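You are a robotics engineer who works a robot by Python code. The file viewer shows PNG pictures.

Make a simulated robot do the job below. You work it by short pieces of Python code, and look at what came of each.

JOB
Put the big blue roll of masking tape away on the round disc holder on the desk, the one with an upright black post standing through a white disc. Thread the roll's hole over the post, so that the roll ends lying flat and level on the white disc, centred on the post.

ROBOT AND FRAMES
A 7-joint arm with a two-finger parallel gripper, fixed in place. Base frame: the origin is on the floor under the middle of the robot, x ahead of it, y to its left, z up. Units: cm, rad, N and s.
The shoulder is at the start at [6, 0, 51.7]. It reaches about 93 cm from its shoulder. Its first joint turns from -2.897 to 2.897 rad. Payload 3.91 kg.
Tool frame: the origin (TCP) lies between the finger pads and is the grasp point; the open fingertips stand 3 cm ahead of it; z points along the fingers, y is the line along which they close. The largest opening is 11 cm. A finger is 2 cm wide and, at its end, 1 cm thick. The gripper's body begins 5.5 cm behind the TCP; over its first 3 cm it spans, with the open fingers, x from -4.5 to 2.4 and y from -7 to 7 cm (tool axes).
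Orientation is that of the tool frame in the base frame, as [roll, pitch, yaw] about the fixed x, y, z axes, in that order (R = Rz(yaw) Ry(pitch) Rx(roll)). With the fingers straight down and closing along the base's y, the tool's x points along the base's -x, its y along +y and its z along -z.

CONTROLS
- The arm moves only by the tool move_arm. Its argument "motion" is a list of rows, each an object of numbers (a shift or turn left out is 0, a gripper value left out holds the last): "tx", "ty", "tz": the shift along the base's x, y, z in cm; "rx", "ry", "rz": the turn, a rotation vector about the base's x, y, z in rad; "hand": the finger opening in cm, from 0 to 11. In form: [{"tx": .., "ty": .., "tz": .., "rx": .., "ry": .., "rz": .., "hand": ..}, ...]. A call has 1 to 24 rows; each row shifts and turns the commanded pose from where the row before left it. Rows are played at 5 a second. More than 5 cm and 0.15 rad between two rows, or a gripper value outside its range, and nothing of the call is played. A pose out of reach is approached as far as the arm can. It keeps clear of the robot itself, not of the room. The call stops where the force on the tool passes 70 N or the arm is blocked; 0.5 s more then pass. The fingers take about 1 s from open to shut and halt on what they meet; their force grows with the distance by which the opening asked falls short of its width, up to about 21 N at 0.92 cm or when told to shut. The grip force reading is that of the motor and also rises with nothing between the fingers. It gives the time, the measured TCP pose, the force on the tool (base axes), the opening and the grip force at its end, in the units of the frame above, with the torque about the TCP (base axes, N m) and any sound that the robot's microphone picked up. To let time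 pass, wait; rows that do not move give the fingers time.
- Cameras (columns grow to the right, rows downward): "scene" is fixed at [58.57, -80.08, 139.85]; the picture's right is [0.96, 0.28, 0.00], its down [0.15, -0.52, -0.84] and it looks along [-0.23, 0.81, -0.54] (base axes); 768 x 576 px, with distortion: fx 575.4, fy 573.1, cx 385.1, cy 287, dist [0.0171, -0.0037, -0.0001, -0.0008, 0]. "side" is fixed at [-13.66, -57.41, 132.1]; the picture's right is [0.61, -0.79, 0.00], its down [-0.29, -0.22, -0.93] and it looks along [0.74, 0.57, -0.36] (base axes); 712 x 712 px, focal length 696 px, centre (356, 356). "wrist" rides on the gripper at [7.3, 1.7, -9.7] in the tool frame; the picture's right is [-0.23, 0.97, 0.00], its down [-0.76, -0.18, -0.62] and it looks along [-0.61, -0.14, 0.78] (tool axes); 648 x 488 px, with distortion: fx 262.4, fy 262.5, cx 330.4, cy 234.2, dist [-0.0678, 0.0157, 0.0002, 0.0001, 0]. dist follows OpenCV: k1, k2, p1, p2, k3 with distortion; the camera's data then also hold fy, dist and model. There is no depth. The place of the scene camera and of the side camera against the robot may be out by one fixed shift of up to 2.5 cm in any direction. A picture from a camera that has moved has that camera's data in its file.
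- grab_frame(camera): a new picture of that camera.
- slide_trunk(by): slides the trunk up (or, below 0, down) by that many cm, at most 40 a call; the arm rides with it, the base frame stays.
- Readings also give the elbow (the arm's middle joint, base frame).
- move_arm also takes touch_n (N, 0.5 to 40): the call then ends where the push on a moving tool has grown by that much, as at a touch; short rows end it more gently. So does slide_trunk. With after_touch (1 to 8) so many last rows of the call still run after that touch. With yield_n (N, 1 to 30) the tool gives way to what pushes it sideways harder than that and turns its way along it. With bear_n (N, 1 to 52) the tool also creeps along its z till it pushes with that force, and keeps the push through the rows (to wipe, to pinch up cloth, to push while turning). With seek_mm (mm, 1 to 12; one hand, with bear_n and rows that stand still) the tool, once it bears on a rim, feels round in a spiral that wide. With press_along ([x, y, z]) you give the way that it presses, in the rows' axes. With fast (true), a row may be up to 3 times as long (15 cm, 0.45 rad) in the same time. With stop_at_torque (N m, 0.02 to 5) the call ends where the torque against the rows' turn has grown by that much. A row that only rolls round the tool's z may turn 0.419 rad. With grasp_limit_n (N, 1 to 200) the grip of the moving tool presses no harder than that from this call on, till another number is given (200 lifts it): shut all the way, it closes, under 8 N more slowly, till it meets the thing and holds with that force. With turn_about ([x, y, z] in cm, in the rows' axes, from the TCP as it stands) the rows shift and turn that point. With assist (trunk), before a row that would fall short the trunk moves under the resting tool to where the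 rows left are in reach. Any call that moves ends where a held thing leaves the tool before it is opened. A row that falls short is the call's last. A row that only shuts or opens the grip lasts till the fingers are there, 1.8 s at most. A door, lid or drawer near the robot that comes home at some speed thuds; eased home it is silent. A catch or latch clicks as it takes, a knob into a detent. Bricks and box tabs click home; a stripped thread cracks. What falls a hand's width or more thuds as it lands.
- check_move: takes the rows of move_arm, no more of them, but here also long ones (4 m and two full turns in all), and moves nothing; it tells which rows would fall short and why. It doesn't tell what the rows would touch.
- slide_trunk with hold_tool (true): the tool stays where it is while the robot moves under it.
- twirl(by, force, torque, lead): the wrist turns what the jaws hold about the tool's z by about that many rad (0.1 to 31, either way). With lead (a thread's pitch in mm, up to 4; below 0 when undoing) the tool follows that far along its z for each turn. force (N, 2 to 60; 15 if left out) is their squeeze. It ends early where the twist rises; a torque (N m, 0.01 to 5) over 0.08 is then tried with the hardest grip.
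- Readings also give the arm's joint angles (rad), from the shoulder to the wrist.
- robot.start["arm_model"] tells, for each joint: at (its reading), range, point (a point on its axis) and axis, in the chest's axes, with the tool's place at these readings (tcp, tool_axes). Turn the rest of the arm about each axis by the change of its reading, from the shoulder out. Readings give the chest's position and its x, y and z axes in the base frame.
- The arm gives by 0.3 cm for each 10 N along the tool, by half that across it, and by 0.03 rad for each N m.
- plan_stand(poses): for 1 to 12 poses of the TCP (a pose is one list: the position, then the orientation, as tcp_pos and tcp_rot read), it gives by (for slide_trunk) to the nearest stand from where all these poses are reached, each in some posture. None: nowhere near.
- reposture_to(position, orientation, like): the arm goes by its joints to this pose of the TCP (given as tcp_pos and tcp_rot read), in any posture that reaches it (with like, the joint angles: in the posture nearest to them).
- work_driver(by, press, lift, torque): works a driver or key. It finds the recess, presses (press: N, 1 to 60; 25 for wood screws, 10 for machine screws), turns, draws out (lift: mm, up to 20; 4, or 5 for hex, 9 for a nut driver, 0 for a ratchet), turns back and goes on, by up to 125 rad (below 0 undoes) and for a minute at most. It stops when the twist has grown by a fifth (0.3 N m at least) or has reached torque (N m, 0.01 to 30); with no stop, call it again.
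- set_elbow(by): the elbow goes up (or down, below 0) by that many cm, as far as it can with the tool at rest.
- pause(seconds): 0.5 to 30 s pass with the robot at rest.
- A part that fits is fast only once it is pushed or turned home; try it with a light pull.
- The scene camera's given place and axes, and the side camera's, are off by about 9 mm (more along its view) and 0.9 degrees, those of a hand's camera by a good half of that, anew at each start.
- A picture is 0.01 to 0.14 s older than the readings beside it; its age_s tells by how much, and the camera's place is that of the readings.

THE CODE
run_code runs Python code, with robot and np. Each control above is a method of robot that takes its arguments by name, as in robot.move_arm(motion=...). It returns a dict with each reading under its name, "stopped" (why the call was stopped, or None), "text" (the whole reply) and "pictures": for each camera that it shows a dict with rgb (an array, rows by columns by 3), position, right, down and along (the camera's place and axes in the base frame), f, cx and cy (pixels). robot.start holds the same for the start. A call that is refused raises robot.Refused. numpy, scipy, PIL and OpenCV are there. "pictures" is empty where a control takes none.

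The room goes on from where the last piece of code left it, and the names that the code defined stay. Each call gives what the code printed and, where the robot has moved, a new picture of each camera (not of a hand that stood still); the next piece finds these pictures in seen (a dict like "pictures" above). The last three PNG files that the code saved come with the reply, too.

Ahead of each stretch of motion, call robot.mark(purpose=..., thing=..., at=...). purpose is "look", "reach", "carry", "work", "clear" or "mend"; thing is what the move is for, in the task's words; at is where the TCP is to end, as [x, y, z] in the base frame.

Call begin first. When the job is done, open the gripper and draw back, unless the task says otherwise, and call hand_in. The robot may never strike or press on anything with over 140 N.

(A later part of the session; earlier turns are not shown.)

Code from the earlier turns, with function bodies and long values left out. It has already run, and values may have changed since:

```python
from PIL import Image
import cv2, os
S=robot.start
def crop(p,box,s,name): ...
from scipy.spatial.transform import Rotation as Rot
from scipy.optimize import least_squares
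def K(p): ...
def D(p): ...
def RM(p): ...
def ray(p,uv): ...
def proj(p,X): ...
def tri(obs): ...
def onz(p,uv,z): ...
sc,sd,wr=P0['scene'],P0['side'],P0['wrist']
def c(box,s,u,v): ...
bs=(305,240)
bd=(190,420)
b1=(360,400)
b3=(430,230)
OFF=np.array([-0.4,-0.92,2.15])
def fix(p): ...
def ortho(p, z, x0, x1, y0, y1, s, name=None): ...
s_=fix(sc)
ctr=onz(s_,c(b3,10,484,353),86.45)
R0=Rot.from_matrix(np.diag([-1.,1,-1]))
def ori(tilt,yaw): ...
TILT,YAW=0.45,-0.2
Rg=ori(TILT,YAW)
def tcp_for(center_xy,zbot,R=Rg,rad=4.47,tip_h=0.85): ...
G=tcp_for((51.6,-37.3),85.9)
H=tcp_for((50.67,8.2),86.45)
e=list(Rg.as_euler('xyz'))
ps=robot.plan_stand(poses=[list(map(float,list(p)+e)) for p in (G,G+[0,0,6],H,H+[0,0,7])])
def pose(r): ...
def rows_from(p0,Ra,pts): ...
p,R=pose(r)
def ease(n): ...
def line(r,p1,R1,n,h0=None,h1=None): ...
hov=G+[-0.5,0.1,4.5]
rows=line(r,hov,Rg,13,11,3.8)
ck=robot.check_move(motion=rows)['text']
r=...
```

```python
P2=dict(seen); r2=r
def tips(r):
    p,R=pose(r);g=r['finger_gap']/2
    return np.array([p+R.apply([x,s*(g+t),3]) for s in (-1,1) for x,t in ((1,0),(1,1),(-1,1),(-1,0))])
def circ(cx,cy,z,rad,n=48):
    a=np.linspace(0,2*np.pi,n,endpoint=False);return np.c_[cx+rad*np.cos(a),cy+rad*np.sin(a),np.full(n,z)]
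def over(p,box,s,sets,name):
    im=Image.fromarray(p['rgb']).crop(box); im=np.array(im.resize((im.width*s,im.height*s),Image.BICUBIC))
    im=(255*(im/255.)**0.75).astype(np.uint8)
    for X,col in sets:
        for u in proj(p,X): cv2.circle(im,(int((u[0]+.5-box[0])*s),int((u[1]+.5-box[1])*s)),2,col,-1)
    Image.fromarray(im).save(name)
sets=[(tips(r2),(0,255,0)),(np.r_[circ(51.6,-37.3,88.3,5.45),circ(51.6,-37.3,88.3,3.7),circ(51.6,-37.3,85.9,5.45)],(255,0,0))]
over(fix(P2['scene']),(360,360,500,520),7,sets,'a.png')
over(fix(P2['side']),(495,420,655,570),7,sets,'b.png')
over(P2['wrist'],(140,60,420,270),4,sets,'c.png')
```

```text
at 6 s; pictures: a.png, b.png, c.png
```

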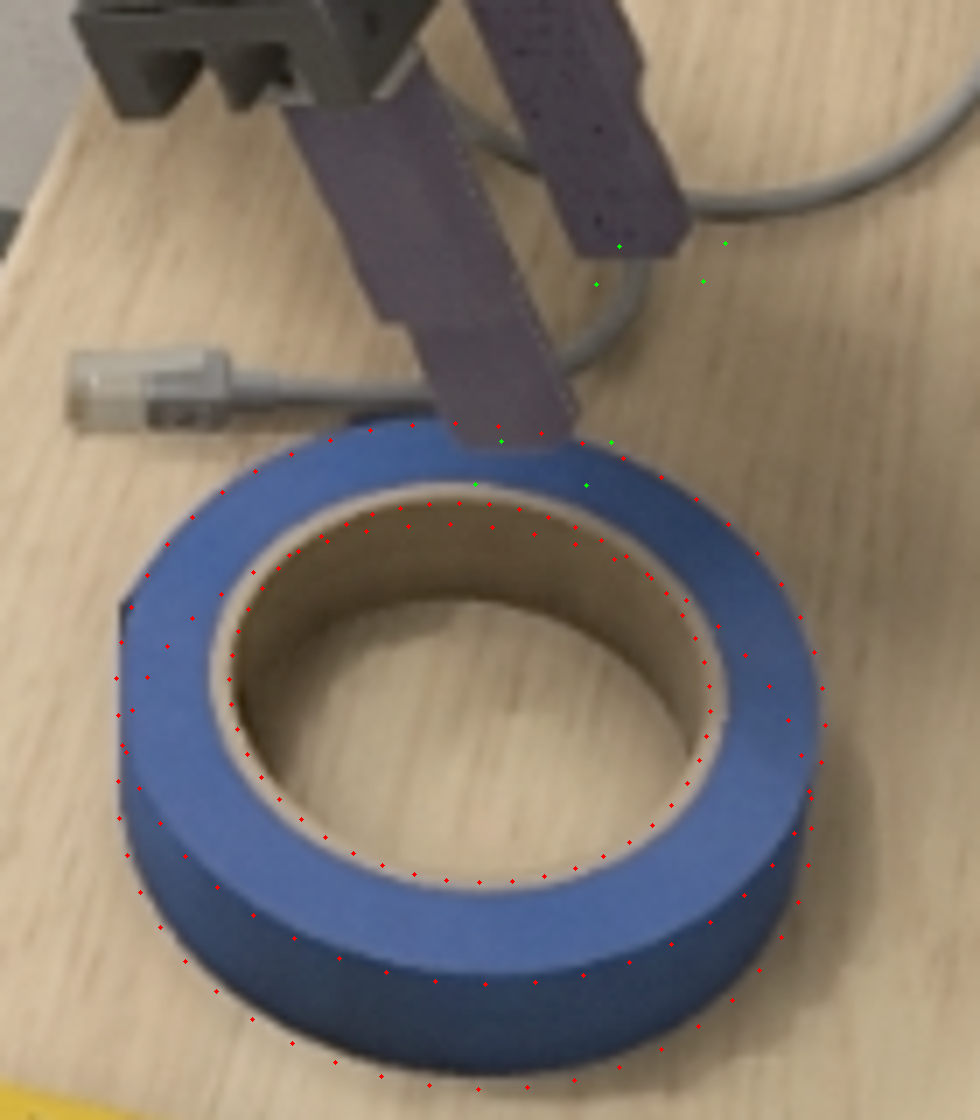

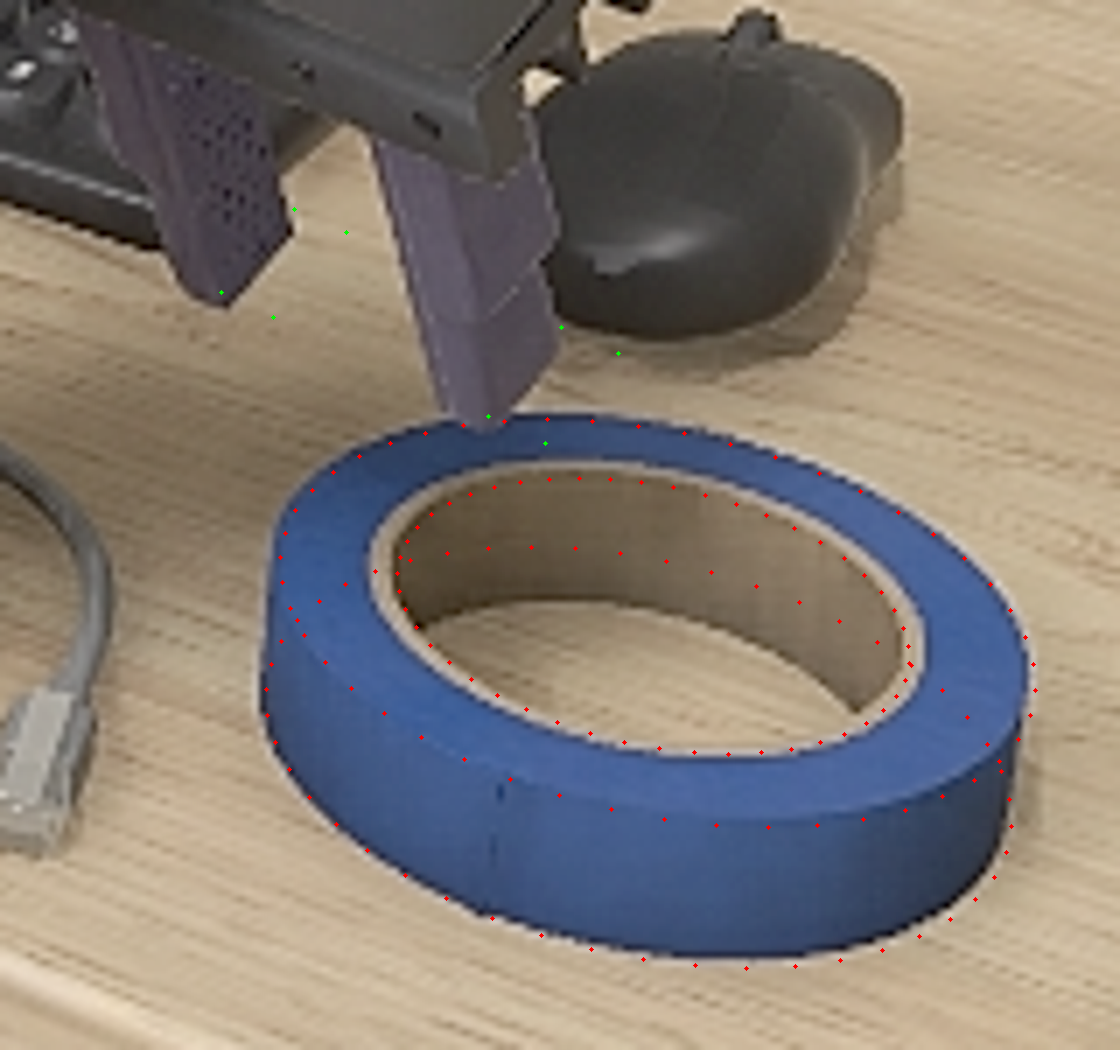

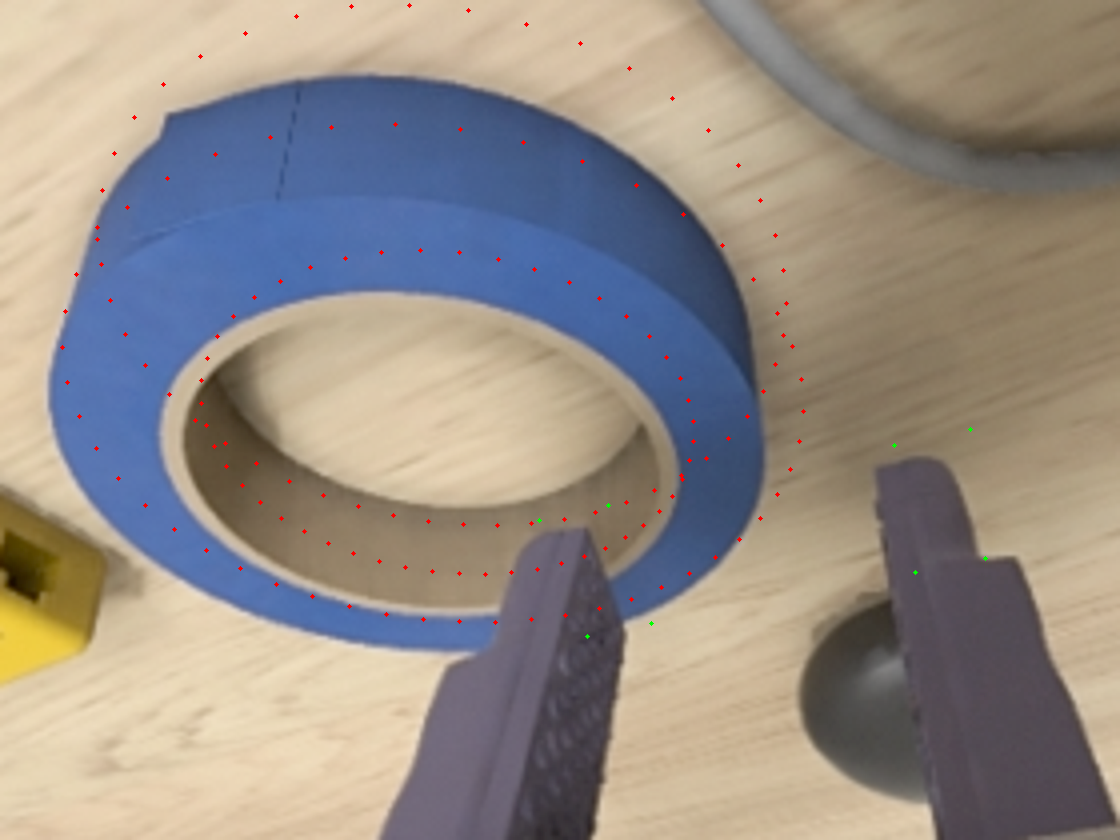

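```python
from scipy.ndimage import map_coordinates, gaussian_filter
def blue_contours(p,box,s=4):
    im=Image.fromarray(p['rgb']).crop(box); im=np.array(im.resize((im.width*s,im.height*s),Image.BICUBIC)).astype(float)
    m=((im[...,2]-im[...,0]>12)&(im[...,1]-im[...,0]>-2)).astype(np.uint8)
    cs,h=cv2.findContours(m,cv2.RETR_CCOMP,cv2.CHAIN_APPROX_NONE)
    cs=sorted(cs,key=cv2.contourArea,reverse=True)
    return [(k[:,0]+.5)/s-.5+box[:2] for k in cs[:2]]
# circle observations: (camname, picture, kind, uv list)
CO=[]
o,i=blue_contours(sc,(360,400,500,530)); CO.append(('scene',sc,'mid',i[::len(i)//20]))
CO.append(('scene',sc,'top',o[(o[:,1]<441)][::25])); CO.append(('scene',sc,'bot',np.array([c(b1,7,*u) for u in [(480,797),(300,762),(660,752)]])))
o,i=blue_contours(sd,(520,465,660,570)); CO.append(('side',sd,'mid',i[::len(i)//20]))
CO.append(('side',sd,'top',o[(o[:,1]<492)][::25])); CO.append(('side',sd,'bot',o[(o[:,1]>545)&(o[:,0]>570)][::25]))
w2=P2['wrist'];bw=(140,60)
CO.append(('wrist',w2,'mid',np.array([c(bw,4,*u) for u in [(160,430),(390,291),(682,480),(470,617),(200,353),(250,565),(560,342),(640,405)]])))
o=blue_contours(w2,(140,60,420,270))[0]
CO.append(('wrist',w2,'top',o[((o[:,0]<178)&(o[:,1]>152))|((o[:,0]>315)&(o[:,1]>172))|((o[:,1]>216)&(o[:,0]<252))][::25]))
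CO.append(('wrist',w2,'bot',o[(o[:,0]>220)&(o[:,1]<125)][::30]))
CO.append(('wrist',w2,'inbot',np.array([c(bw,4,*u) for u in [(460,507),(300,464),(600,470)]])))
CO.append(('wrist',w2,'intop',np.array([c(bw,4,*u) for u in [(184,430),(661,480),(470,607)]])))
FO=[] # cam,pic,reading,(sx,sy),uv
for cam,pic,rr,box,s,L in [
 ('scene',P2['scene'],r2,(360,360),7,[((1,1),(577,257)),((-1,1),(675,257)),((-1,-1),(582,410))]),
 ('side',P2['side'],r2,(495,420),7,[((1,1),(226,308)),((-1,1),(294,232))]),
 ('wrist',w2,r2,bw,4,[((1,-1),(586,528)),((-1,-1),(627,627)),((1,1),(877,467))]),
 ('scene',sc,S,bs,8,[((1,1),(427,563)),((-1,1),(508,575)),((-1,-1),(342,878))]),
 ('side',sd,S,bd,6,[((1,1),(220,697)),((-1,1),(289,657))]),
 ('wrist',wr,S,(0,0),2,[((1,-1),(459,408)),((-1,-1),(486,457)),((1,1),(848,328)),((-1,1),(850,390))])]:
    for k,u in L: FO.append((cam,pic,rr,k,c(box,s,*u)))
WO=[[('scene',sc,(371,415)),('side',sd,(498,540))],[('scene',sc,(428,298)),('side',sd,(309,455))],
    [('scene',sc,(377.5,540.5)),('side',sd,(694,555.5)),('wrist',w2,(105,215))]]
def adj(cam,p,x):
    k={'scene':0,'side':6,'wrist':12}[cam]; M=RM(p); q=dict(p)
    q['position']=np.array(p['position'])+M@x[k:k+3]-(x[18:21] if cam!='wrist' else 0)
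    M2=M@Rot.from_rotvec(x[k+3:k+6]).as_matrix()
    q['right'],q['down'],q['along']=M2.T; return q
def cdist(p,X,uv):
    U=proj(p,X); out=[]
    for u in uv:
        j=np.argmin(((U-u)**2).sum(1)); t=U[(j+1)%len(U)]-U[j-1]; t/=np.linalg.norm(t); d=u-U[j]
        out.append(t[0]*d[1]-t[1]*d[0])
    return np.array(out)
def res(x):
    cx,cy,zt,hh,ro,rm,ri,fw=x[21:29]; R_=[]
    for k,sp,sr in ((0,.6,.01),(6,.6,.01),(12,.35,.006)):
        R_+=list(x[k:k+3]/sp)+list(x[k+3:k+6]/sr)
    R_+=list(x[18:21]/1.5)
    for cam,p,kind,uv in CO:
        z,rad={'mid':(zt,rm),'top':(zt,ro),'bot':(zt-hh,ro),'inbot':(zt-hh,ri),'intop':(zt,ri)}[kind]
        R_+=list(cdist(adj(cam,p,x),circ(cx,cy,z,rad,240),uv)/.8)
    for cam,p,rr,k,uv in FO:
        pp,RR=pose(rr); X=pp+RR.apply([k[0]*fw,k[1]*rr['finger_gap']/2,3])
        R_+=list((proj(adj(cam,p,x),X)[0]-uv)/(1.2 if cam=='wrist' else .7))
    for ob in WO:
        o=[(adj(cam,p,x),uv) for cam,p,uv in ob]; X=tri(o)[0]
        for p,uv in o: R_+=list((proj(p,X)[0]-uv)/1.2)
    return np.array(R_)
x0=np.r_[np.zeros(18),OFF,51.6,-37.3,88.3,2.4,5.45,4,3.75,.95]
sol=least_squares(res,x0,loss='soft_l1',diff_step=None,x_scale='jac');X=sol.x
np.set_printoptions(precision=3,suppress=True)
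print(X[:18].reshape(3,6),X[18:21],X[21:],np.sqrt(np.mean(sol.fun**2)),np.abs(sol.fun).max())
print(np.sqrt(np.diag(np.linalg.inv(sol.jac.T@sol.jac)))[21:])
cx,cy,zt,hh,ro,rm,ri,fw=X[21:29]
sets=[(tips(r2),(0,255,0)),(np.r_[circ(cx,cy,zt,ro),circ(cx,cy,zt,ri),circ(cx,cy,zt-hh,ro)],(255,0,0))]
over(adj('wrist',w2,X),(140,60,420,270),4,sets,'c.png')
print('cable',[onz(adj('wrist',w2,X),u,zt-hh+.4) for u in [(330,70),(360,94),(390,102),(420,100)]])
print('holder',onz(adj('scene',sc,X),c(b3,10,484,353),zt-hh+.55))
```

```text
[[ 0.681  0.292 -0.18   0.005  0.    -0.003]
 [-0.341  0.141 -0.379 -0.    -0.009  0.005]
 [ 0.328 -0.021 -0.351  0.005  0.002 -0.003]] [-0.353  0.97   1.066] [ 52.062 -37.925  88.377   2.472   5.521   4.09    3.781   0.923] 0.5887843428641792 2.8611979111820776
[0.049 0.041 0.056 0.038 0.03  0.024 0.042 0.027]
cable [array([ 48.95 , -30.364,  86.305]), array([ 50.995, -29.373,  86.305]), array([ 52.311, -27.904,  86.305]), array([ 52.995, -26.202,  86.305])]
holder [51.044  8.975 86.455]
at 6 s; pictures: c.png
```

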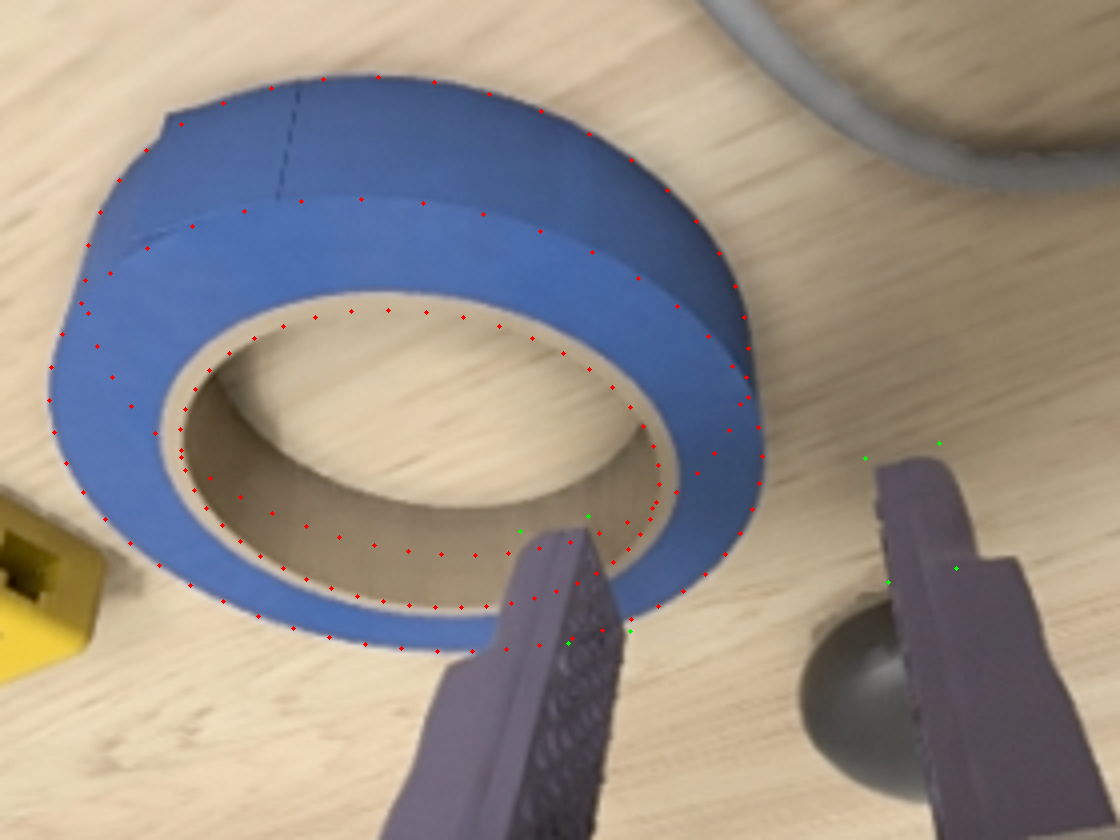

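```python
ZD=zt-hh
G=tcp_for((cx,cy),ZD,rad=4.52,tip_h=0.8);print(G)
robot.mark(purpose='reach',thing='blue roll of masking tape',at=[float(v) for v in G])
r=robot.move_arm(motion=line(r,G,Rg,6),touch_n=6);print(r['text'],r['stopped'])
if r['stopped'] is None and np.linalg.norm(pose(r)[0]-G)<0.4:
    r3a=r
    r=robot.move_arm(motion=[{'hand':2.4},{'hand':0}]);print(r['text'],r['stopped'])
```

```text
[ 52.171 -33.335  89.406]
t: 7.8
tcp_pos: [51.91, -33.43, 89.49]
tcp_rot: [-3.135, 0.45, 2.944]
ft_force: [-0.6, -0.3, -1.5]
wrist_torque: [-0.02, -0.02, -0.03]
finger_gap: 3.92
grasp_force: 0.1
joint angles: [0.618, 0.333, -0.134, 1.019, 0.271, 1.4, -0.532]
elbow: [18.65, -9.76, 96.87]
joints allow a turn about the tool's z of: [3.665, -2.618]
trunk travel left (down, up): [-18.2, 0.8]
chest position: [0.14, -0.05, 62.6]
chest axes: [[1.0, 0.0, -0.0017], [0.0, 1.0, 0.0006], [0.0017, -0.0006, 1.0]] None
t: 8.8
tcp_pos: [51.96, -33.42, 89.5]
tcp_rot: [-3.14, 0.453, 2.942]
ft_force: [-0.4, -0.6, -0.5]
mean force: [0.06, -0.09, -0.02]
wrist_torque: [0.02, -0.04, -0.03]
finger_gap: 1.85
grasp_force: 20.7
joint angles: [0.62, 0.333, -0.133, 1.018, 0.274, 1.4, -0.531]
elbow: [18.65, -9.76, 96.87]
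joints allow a turn about the tool's z of: [3.665, -2.618]
trunk travel left (down, up): [-18.2, 0.8]
chest position: [0.14, -0.05, 62.6]
chest axes: [[1.0, 0.0, -0.0017], [0.0, 1.0, 0.0006], [0.0017, -0.0006, 1.0]] None
at 9 s; pictures: scene, wrist, side
```

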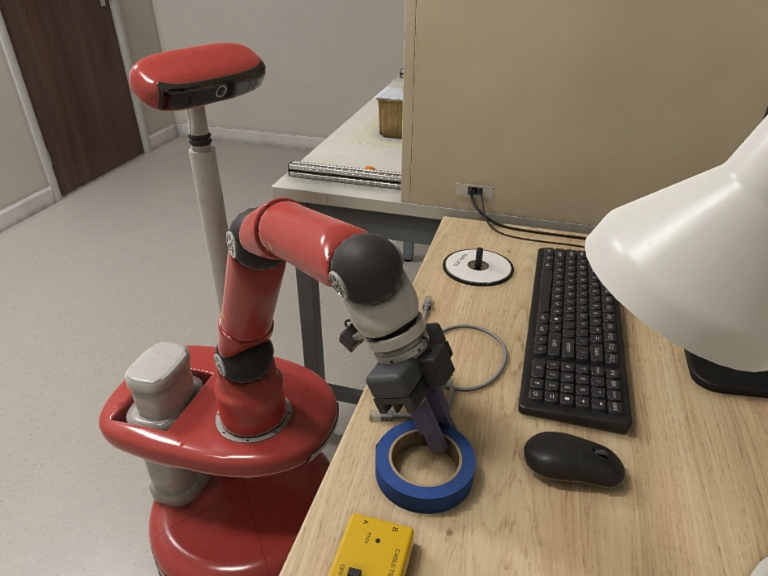

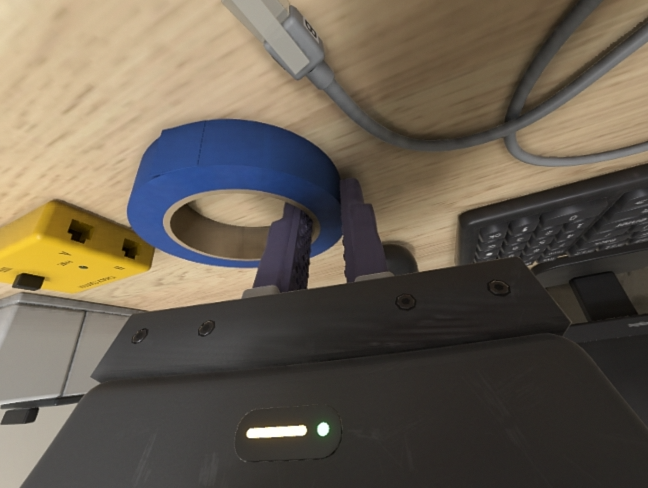

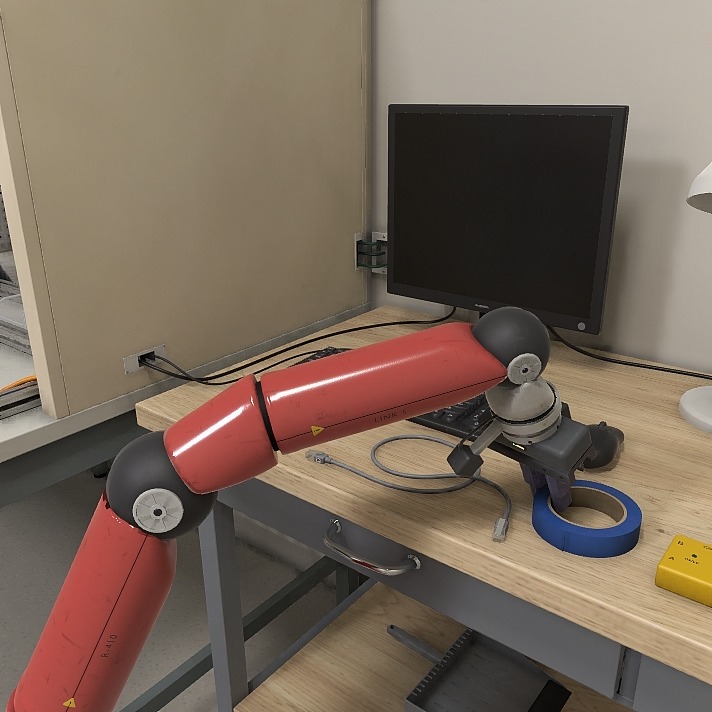

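```python
P3=dict(seen); r3=r
p,R=pose(r)
hold_off=p-np.array([cx-0.2,cy,ZD])
Hc=np.array([51.04,8.97,86.45])
H=Hc+hold_off; Hh=np.array([H[0],H[1],96.2])
def bez(Pc,n):
    from math import comb
    t=np.linspace(0,1,600);k=len(Pc)-1
    B=sum(comb(k,i)*((1-t)**(k-i)*t**i)[:,None]*np.array(Pc[i]) for i in range(k+1))
    L=np.r_[0,np.cumsum(np.linalg.norm(np.diff(B,axis=0),axis=1))]
    return np.array([[np.interp(s*L[-1],L,B[:,j]) for j in range(3)] for s in ease(n)])
pts=bez([p,p+[0,0,5],p+[0,3,8],Hh+[0,-20,0.8],Hh],20);print(pts)
rows=rows_from(p,R,[(q,R,None) for q in pts])
ck=robot.check_move(motion=rows)['text'];print(ck)
if 'every row' in ck:
    robot.mark(purpose='carry',thing='blue roll of masking tape',at=[float(v) for v in H])
    r=robot.move_arm(motion=rows);print(r['text'],r['stopped'])
```

```text
[[ 51.96  -33.415  89.809]
 [ 51.959 -33.329  90.722]
 [ 51.951 -32.839  92.137]
 [ 51.92  -31.434  93.613]
 [ 51.865 -29.142  94.724]
 [ 51.793 -26.253  95.488]
 [ 51.711 -22.941  96.008]
 [ 51.623 -19.324  96.351]
 [ 51.535 -15.505  96.562]
 [ 51.451 -11.586  96.672]
 [ 51.373  -7.665  96.707]
 [ 51.305  -3.84   96.687]
 [ 51.248  -0.206  96.63 ]
 [ 51.205   3.147  96.552]
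 [ 51.174   6.137  96.465]
 [ 51.154   8.69   96.38 ]
 [ 51.144  10.745  96.306]
 [ 51.139  12.249  96.248]
 [ 51.138  13.167  96.212]
 [ 51.138  13.475  96.2  ]]
every row is in reach
t: 13.9
tcp_pos: [51.22, 13.26, 96.19]
tcp_rot: [-3.138, 0.453, 2.942]
ft_force: [0.4, -0.3, -0.4]
wrist_torque: [0.06, 0.01, 0.01]
finger_gap: 1.85
grasp_force: 20.9
joint angles: [-0.161, 0.115, 0.272, 1.114, -0.29, 1.539, 0.578]
elbow: [13.56, 2.27, 99.44]
joints allow a turn about the tool's z of: [2.443, -3.665]
trunk travel left (down, up): [-18.2, 0.8]
chest position: [0.12, 0.12, 62.66]
chest axes: [[1.0, 0.0, -0.0015], [0.0, 1.0, -0.0017], [0.0015, 0.0017, 1.0]] None
at 14 s; pictures: scene, wrist, side
```

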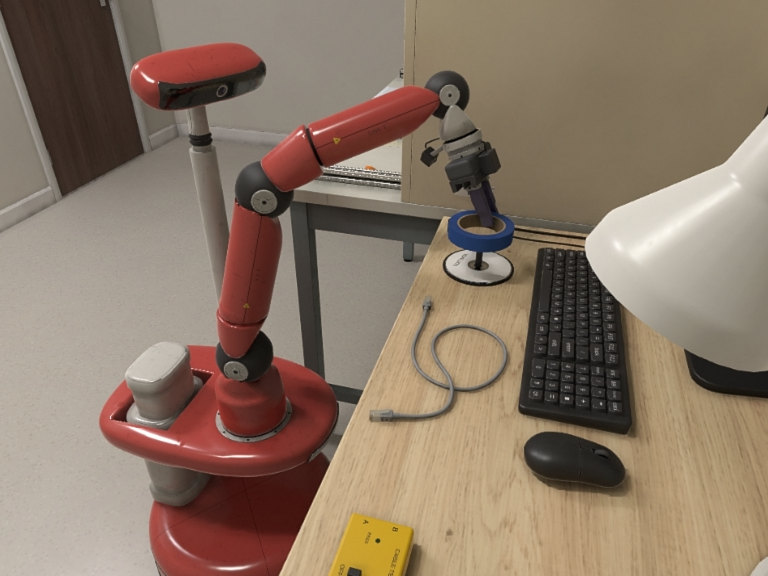

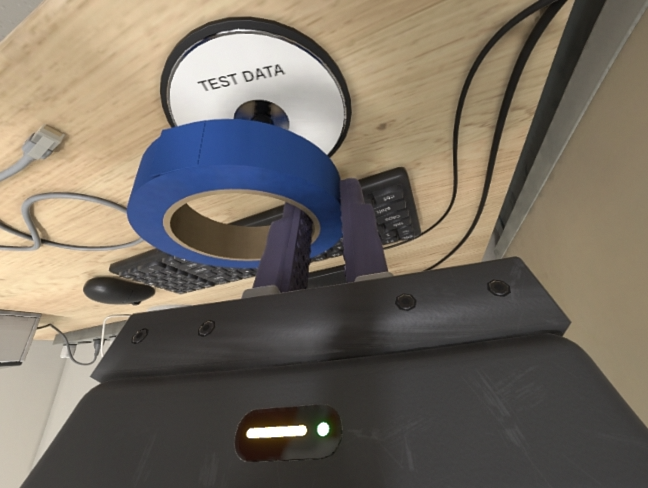

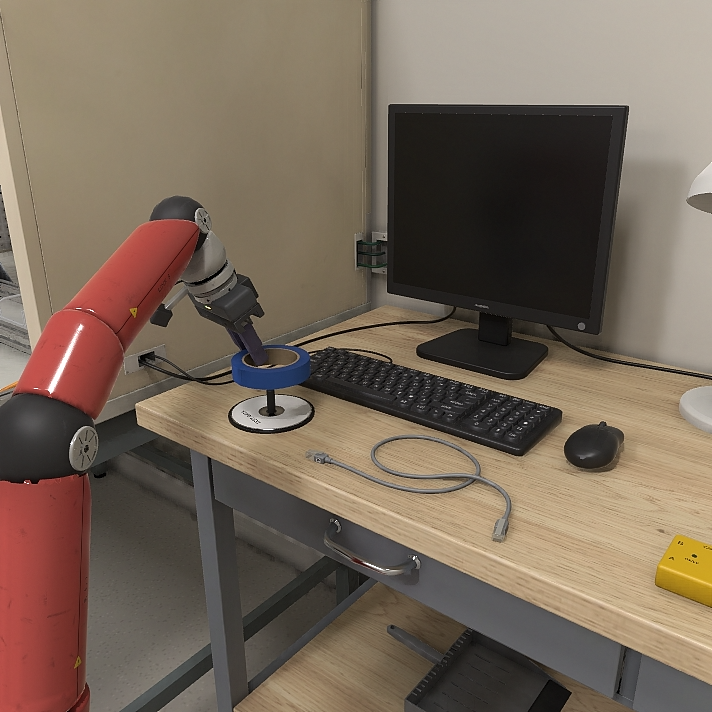

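```python
P4=dict(seen); r4=r
p4,R4=pose(r4); rc=p4-hold_off
sets=[(np.r_[circ(rc[0],rc[1],rc[2]+hh,ro),circ(rc[0],rc[1],rc[2]+hh,rm),circ(*rc,ro)],(255,0,0)),(np.r_[circ(*Hc,5.85),circ(*Hc,1.85,24)],(0,255,0))]
over(adj('scene',P4['scene'],X),(430,195,530,295),10,sets,'a.png')
over(adj('side',P4['side'],X),(220,335,325,440),10,sets,'b.png')
over(adj('wrist',P4['wrist'],X),(115,5,385,275),4,sets,'c.png')
```

```text
at 14 s; pictures: a.png, b.png, c.png
```

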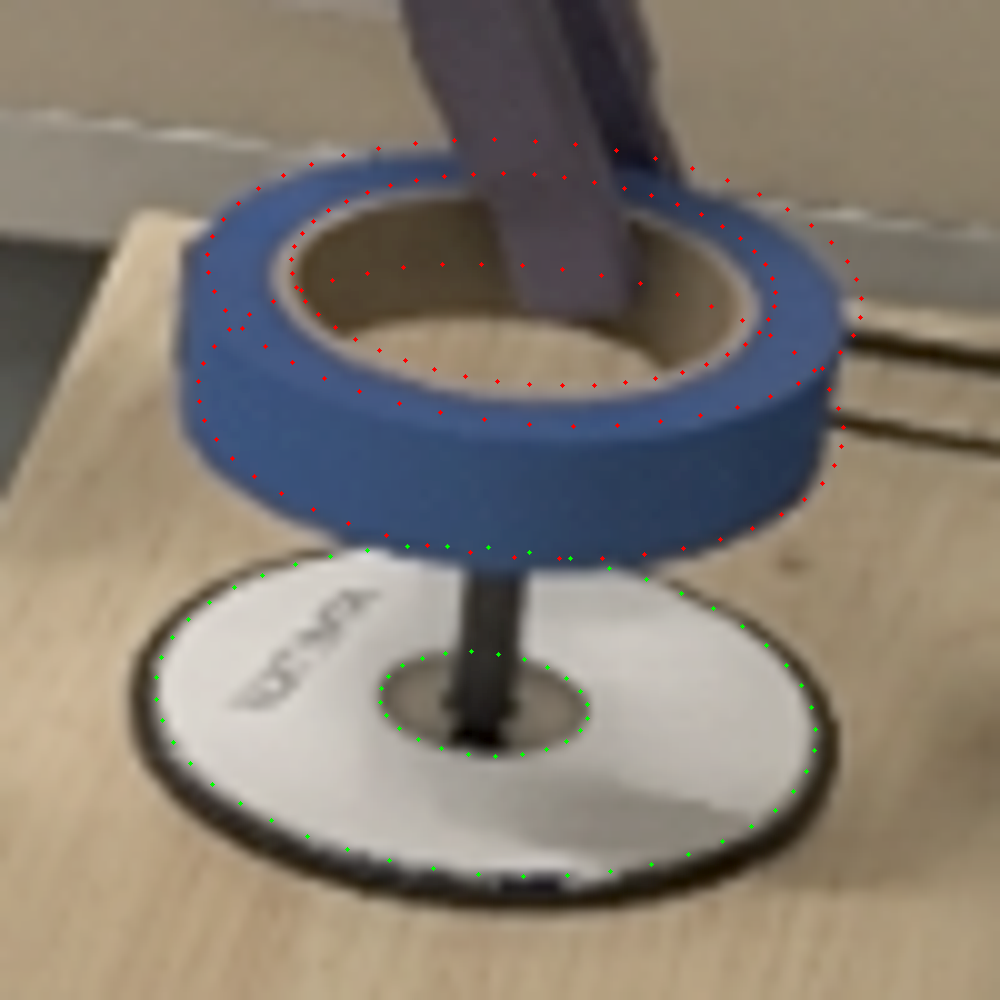

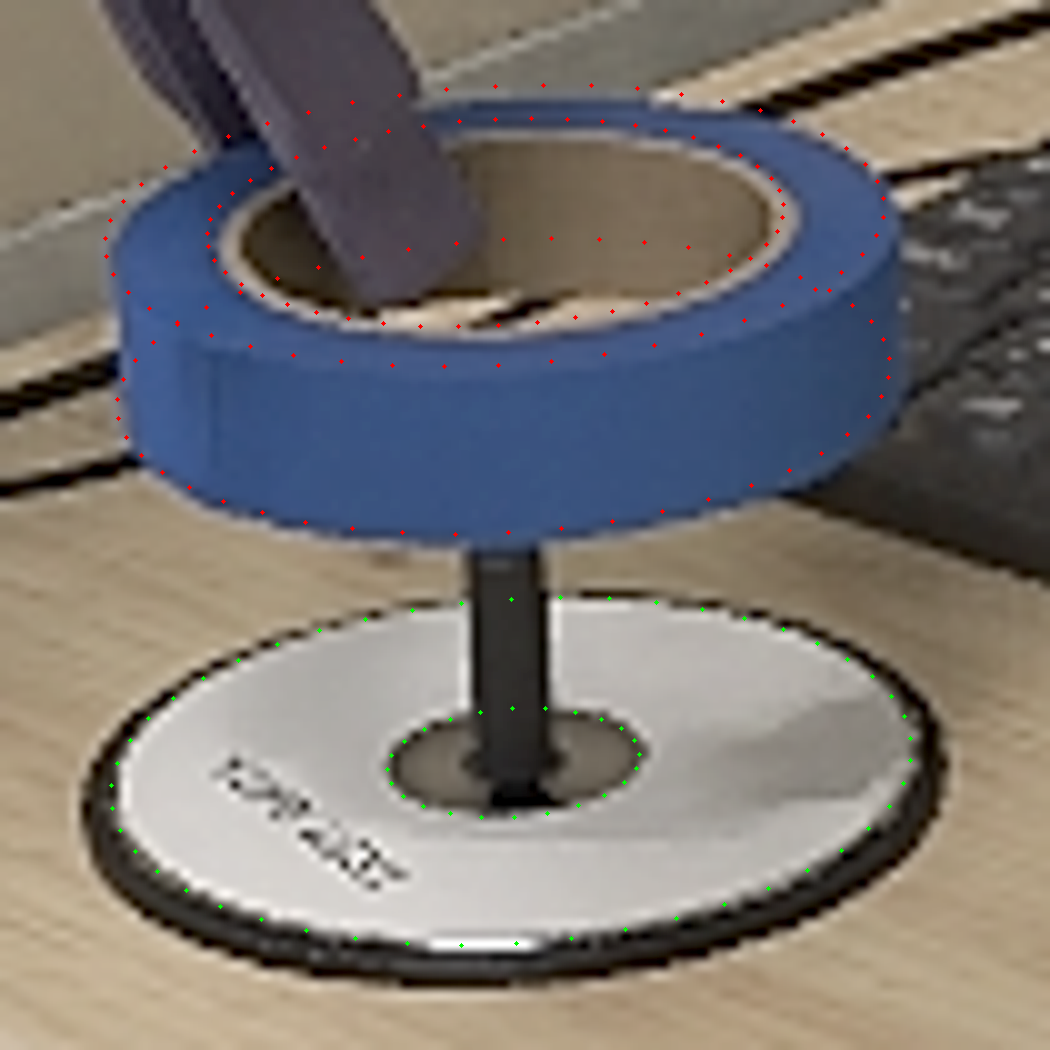

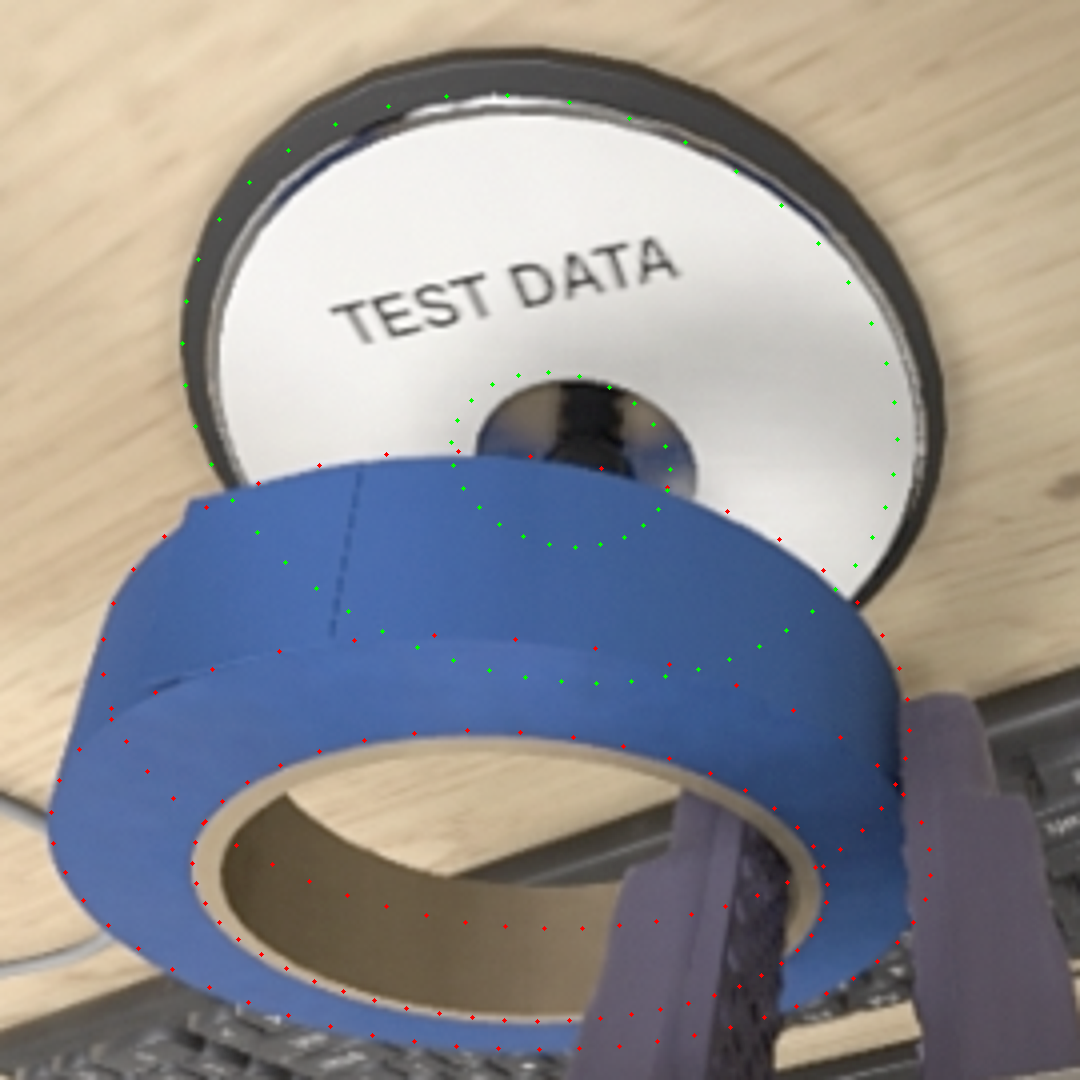

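```python
A4={k:adj(k,P4[k],X) for k in P4}
ba,bb,bc=(430,195),(220,335),(115,5)
def pl(b,s,L): return np.array([c(b,s,*u) for u in L])
def fitc(obs,x0):
    # obs: (pic, dz, radius, uv)
    f=lambda x: np.concatenate([cdist(p,circ(x[0],x[1],x[2]+dz,rad,360),uv) for p,dz,rad,uv in obs])
    s=least_squares(f,x0,loss='soft_l1');return s.x,round(float(np.sqrt(np.mean(s.fun**2))),2)
discF=[(A4['scene'],0,1.87,pl(ba,10,[(378,697),(591,712),(495,757),(450,651),(545,661)])),
       (A4['side'],0,1.87,pl(bb,10,[(387,772),(649,753),(500,818),(570,709),(440,724)])),
       (A4['scene'],0,5.85,pl(ba,10,[(157,685),(816,738),(450,868),(700,608),(260,577)])),
       (A4['side'],0,5.85,pl(bb,10,[(118,785),(912,745),(600,598),(400,938),(650,922),(300,640)]))]
rollF=[(A4['scene'],hh,rm,pl(ba,10,[(270,272),(757,318),(550,402),(430,186),(680,225)])),
       (A4['side'],hh,rm,pl(bb,10,[(218,252),(800,215),(450,338),(570,129)])),
       (A4['scene'],0,ro,pl(ba,10,[(540,571)])),(A4['side'],0,ro,pl(bb,10,[(460,545)])),
       (A4['scene'],hh,ro,pl(ba,10,[(843,325)])),(A4['side'],hh,ro,pl(bb,10,[(113,265),(902,220),(570,98)]))]
discW=[(A4['wrist'],0,5.82,pl(bc,4,[(219,360),(248,480),(290,206),(400,133),(520,114),(680,150),(820,247),(912,430),(898,520),(850,595)])),
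       (A4['wrist'],0,1.87,pl(bc,4,[(476,450),(510,398),(575,379),(655,407),(697,475)]))]
rollW=[(A4['wrist'],hh,rm,pl(bc,4,[(191,868),(480,735),(823,895),(520,1024),(290,765),(690,771),(300,977)])),
       (A4['wrist'],0,ro,pl(bc,4,[(450,456),(700,502),(840,597)])),(A4['wrist'],hh,ro,pl(bc,4,[(48,820),(120,935)]))]
dF,rF,dW,rW=fitc(discF,Hc),fitc(rollF,rc),fitc(discW,Hc),fitc(rollW,rc)
print(dF,rF,dF[0]-rF[0]);print(dW,rW,dW[0]-rW[0]);print(rc)
```

```text
(array([51.057,  8.906, 86.487]), 0.26) (array([50.871,  8.231, 92.607]), 0.22) [ 0.186  0.675 -6.12 ]
(array([51.479,  9.144, 86.273]), 0.65) (array([51.151,  8.674, 92.589]), 0.4) [ 0.327  0.469 -6.316]
[51.122  8.755 92.595]
at 14 s; pictures: none, as the robot has not moved
```

```python
H=p4+[0.24,0.59,-6.2]
robot.mark(purpose='carry',thing='blue roll of masking tape',at=[float(v) for v in H])
pts=bez([p4,H+[0,0,4.5],H+[0,0,1.1]],7)
r=robot.move_arm(motion=rows_from(p4,R4,[(q,R4,None) for q in pts]));print(r['text'],r['stopped'],H)
P5=r['pictures'];r5=r;p5,R5=pose(r)
A5={k:adj(k,P5[k],X) for k in P5}
def sets_for(rc,dc): return [(np.r_[circ(rc[0],rc[1],rc[2]+hh,ro),circ(rc[0],rc[1],rc[2]+hh,rm),circ(*rc,ro)],(255,0,0)),(circ(*dc,5.82),(0,255,0))]
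dz=p5[2]-p4[2]
sF=sets_for([dF[0][0],dF[0][1],rF[0][2]+dz],dF[0])
rw=rW[0]+p5-p4
over(A5['scene'],(430,215,530,295),10,sF,'a.png')
over(A5['side'],(220,360,325,440),10,sF,'b.png')
over(A5['wrist'],(105,65,385,275),4,sets_for(rw,[rw[0],rw[1],86.35]),'c.png')
```

```text
t: 16.2
tcp_pos: [51.44, 14.02, 91.17]
tcp_rot: [-3.138, 0.453, 2.942]
ft_force: [-0.2, -0.4, -0.9]
wrist_torque: [0.03, 0.01, -0.02]
finger_gap: 1.85
grasp_force: 21.0
joint angles: [-0.159, 0.073, 0.269, 1.319, -0.283, 1.381, 0.623]
elbow: [12.05, 1.92, 99.5]
joints allow a turn about the tool's z of: [2.269, -3.665]
trunk travel left (down, up): [-18.2, 0.8]
chest position: [0.12, 0.13, 62.66]
chest axes: [[1.0, 0.0, -0.0014], [0.0, 1.0, -0.0018], [0.0014, 0.0018, 1.0]] None [51.46 13.85 89.99]
Traceback (most recent call last):
  File "code13", line 12, in <module>
    over(A5['scene'],(430,215,530,295),10,sF,'a.png')
         ~~^^^^^^^^^
KeyError: 'scene'
at 16 s; pictures: scene, wrist, side
```

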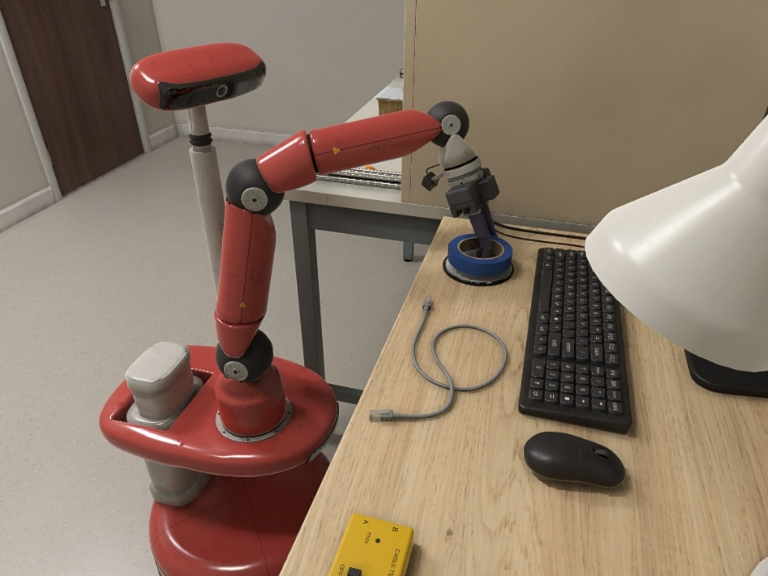

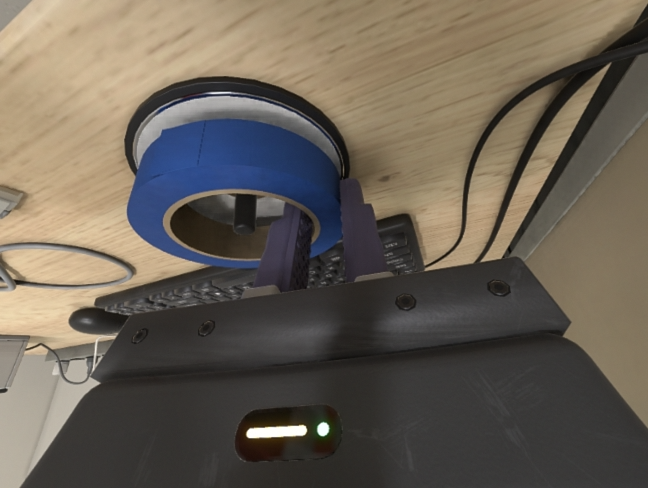

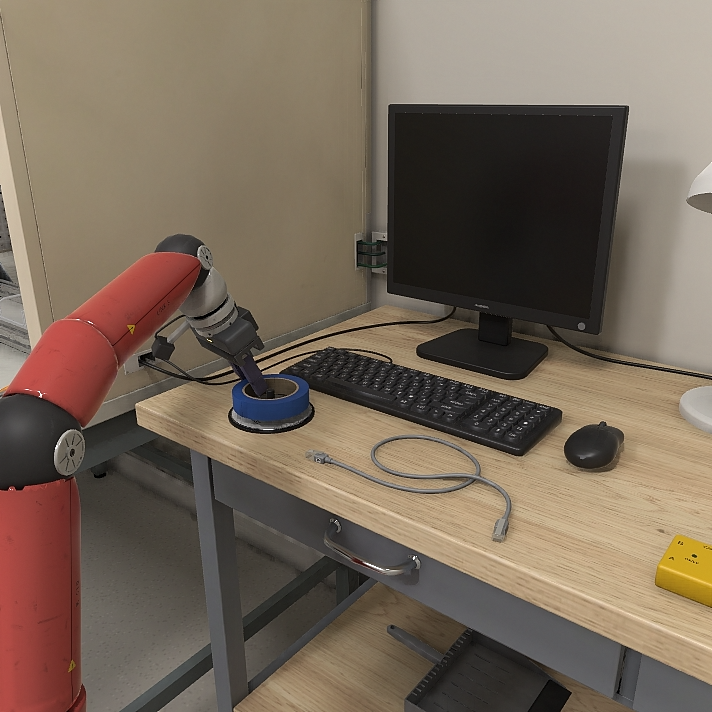

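```python
P5=dict(seen);A5={k:adj(k,P5[k],X) for k in P5}
over(A5['scene'],(430,215,530,295),10,sF,'a.png')
over(A5['side'],(220,360,325,440),10,sF,'b.png')
over(A5['wrist'],(105,65,385,275),4,sets_for(rw,[rw[0],rw[1],86.35])+[(circ(rw[0],rw[1],89.8,.55,12),(255,255,0))],'c.png')
```

```text
at 16 s; pictures: a.png, b.png, c.png
```

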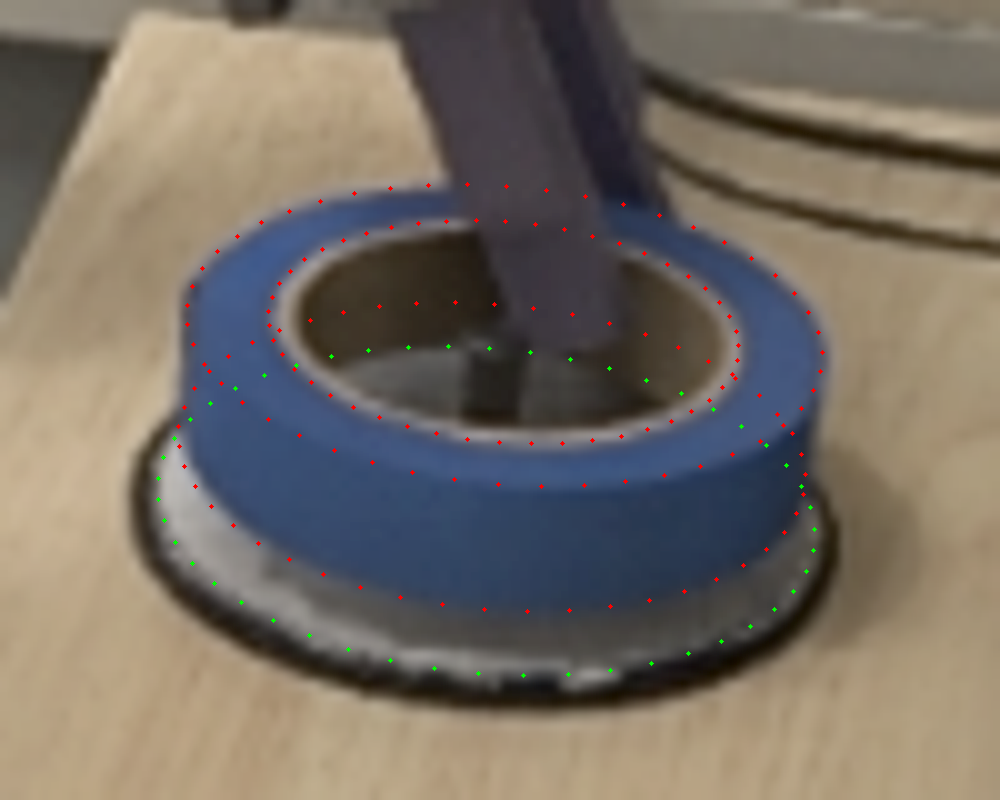

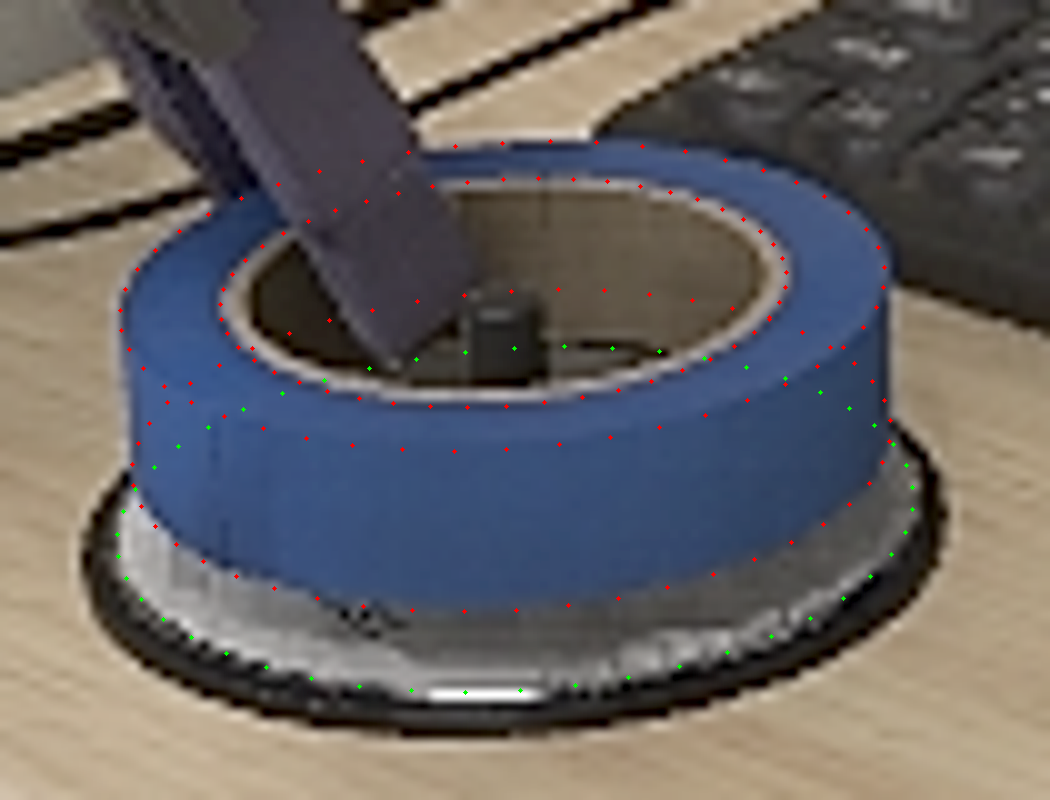

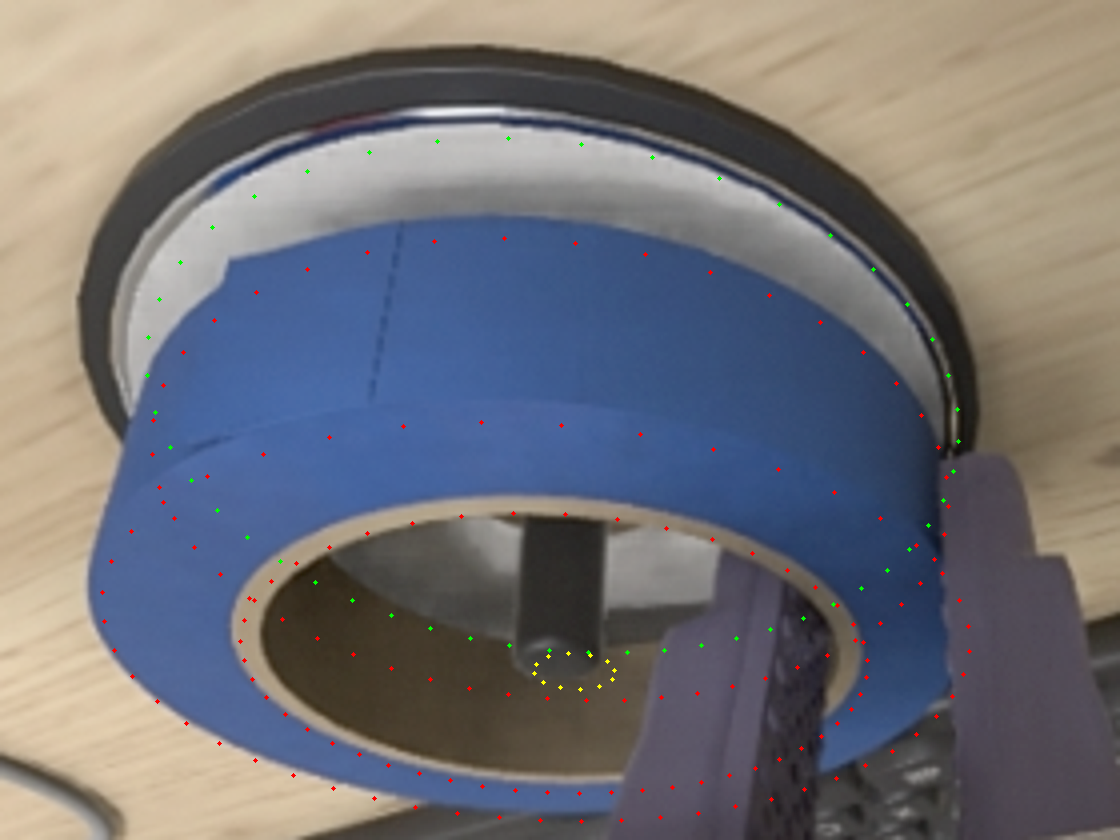

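```python
rows=[{'tx':-0.05,'ty':-0.05,'tz':-0.35},{'tz':-0.3},{'tz':-0.25},{'tz':-0.15},{'tz':-0.12},{'tz':-0.12},{'tz':-0.1},{'tz':-0.1}]
r=robot.move_arm(motion=rows,touch_n=2.0);print(r['text'],r['stopped'])
```

```text
t: 17.9
tcp_pos: [51.47, 13.87, 89.99]
tcp_rot: [-3.138, 0.453, 2.942]
ft_force: [-0.2, 0.9, -1.2]
wrist_torque: [0.03, -0.02, 0.01]
finger_gap: 1.85
grasp_force: 21.0
joint angles: [-0.157, 0.061, 0.265, 1.365, -0.279, 1.346, 0.628]
elbow: [11.65, 1.85, 100.03]
joints allow a turn about the tool's z of: [2.269, -3.665]
trunk travel left (down, up): [-18.2, 0.8]
chest position: [0.11, 0.13, 62.66]
chest axes: [[1.0, 0.0, -0.0013], [0.0, 1.0, -0.0017], [0.0013, 0.0017, 1.0]]
stopped in row 6: the force on the tool changed by as much as was asked; the commanded pose now lies on the row's line, as far along as the tool got stopped in row 6: the force on the tool changed by as much as was asked; the commanded pose now lies on the row's line, as far along as the tool got
at 18 s; pictures: scene, wrist, side
```

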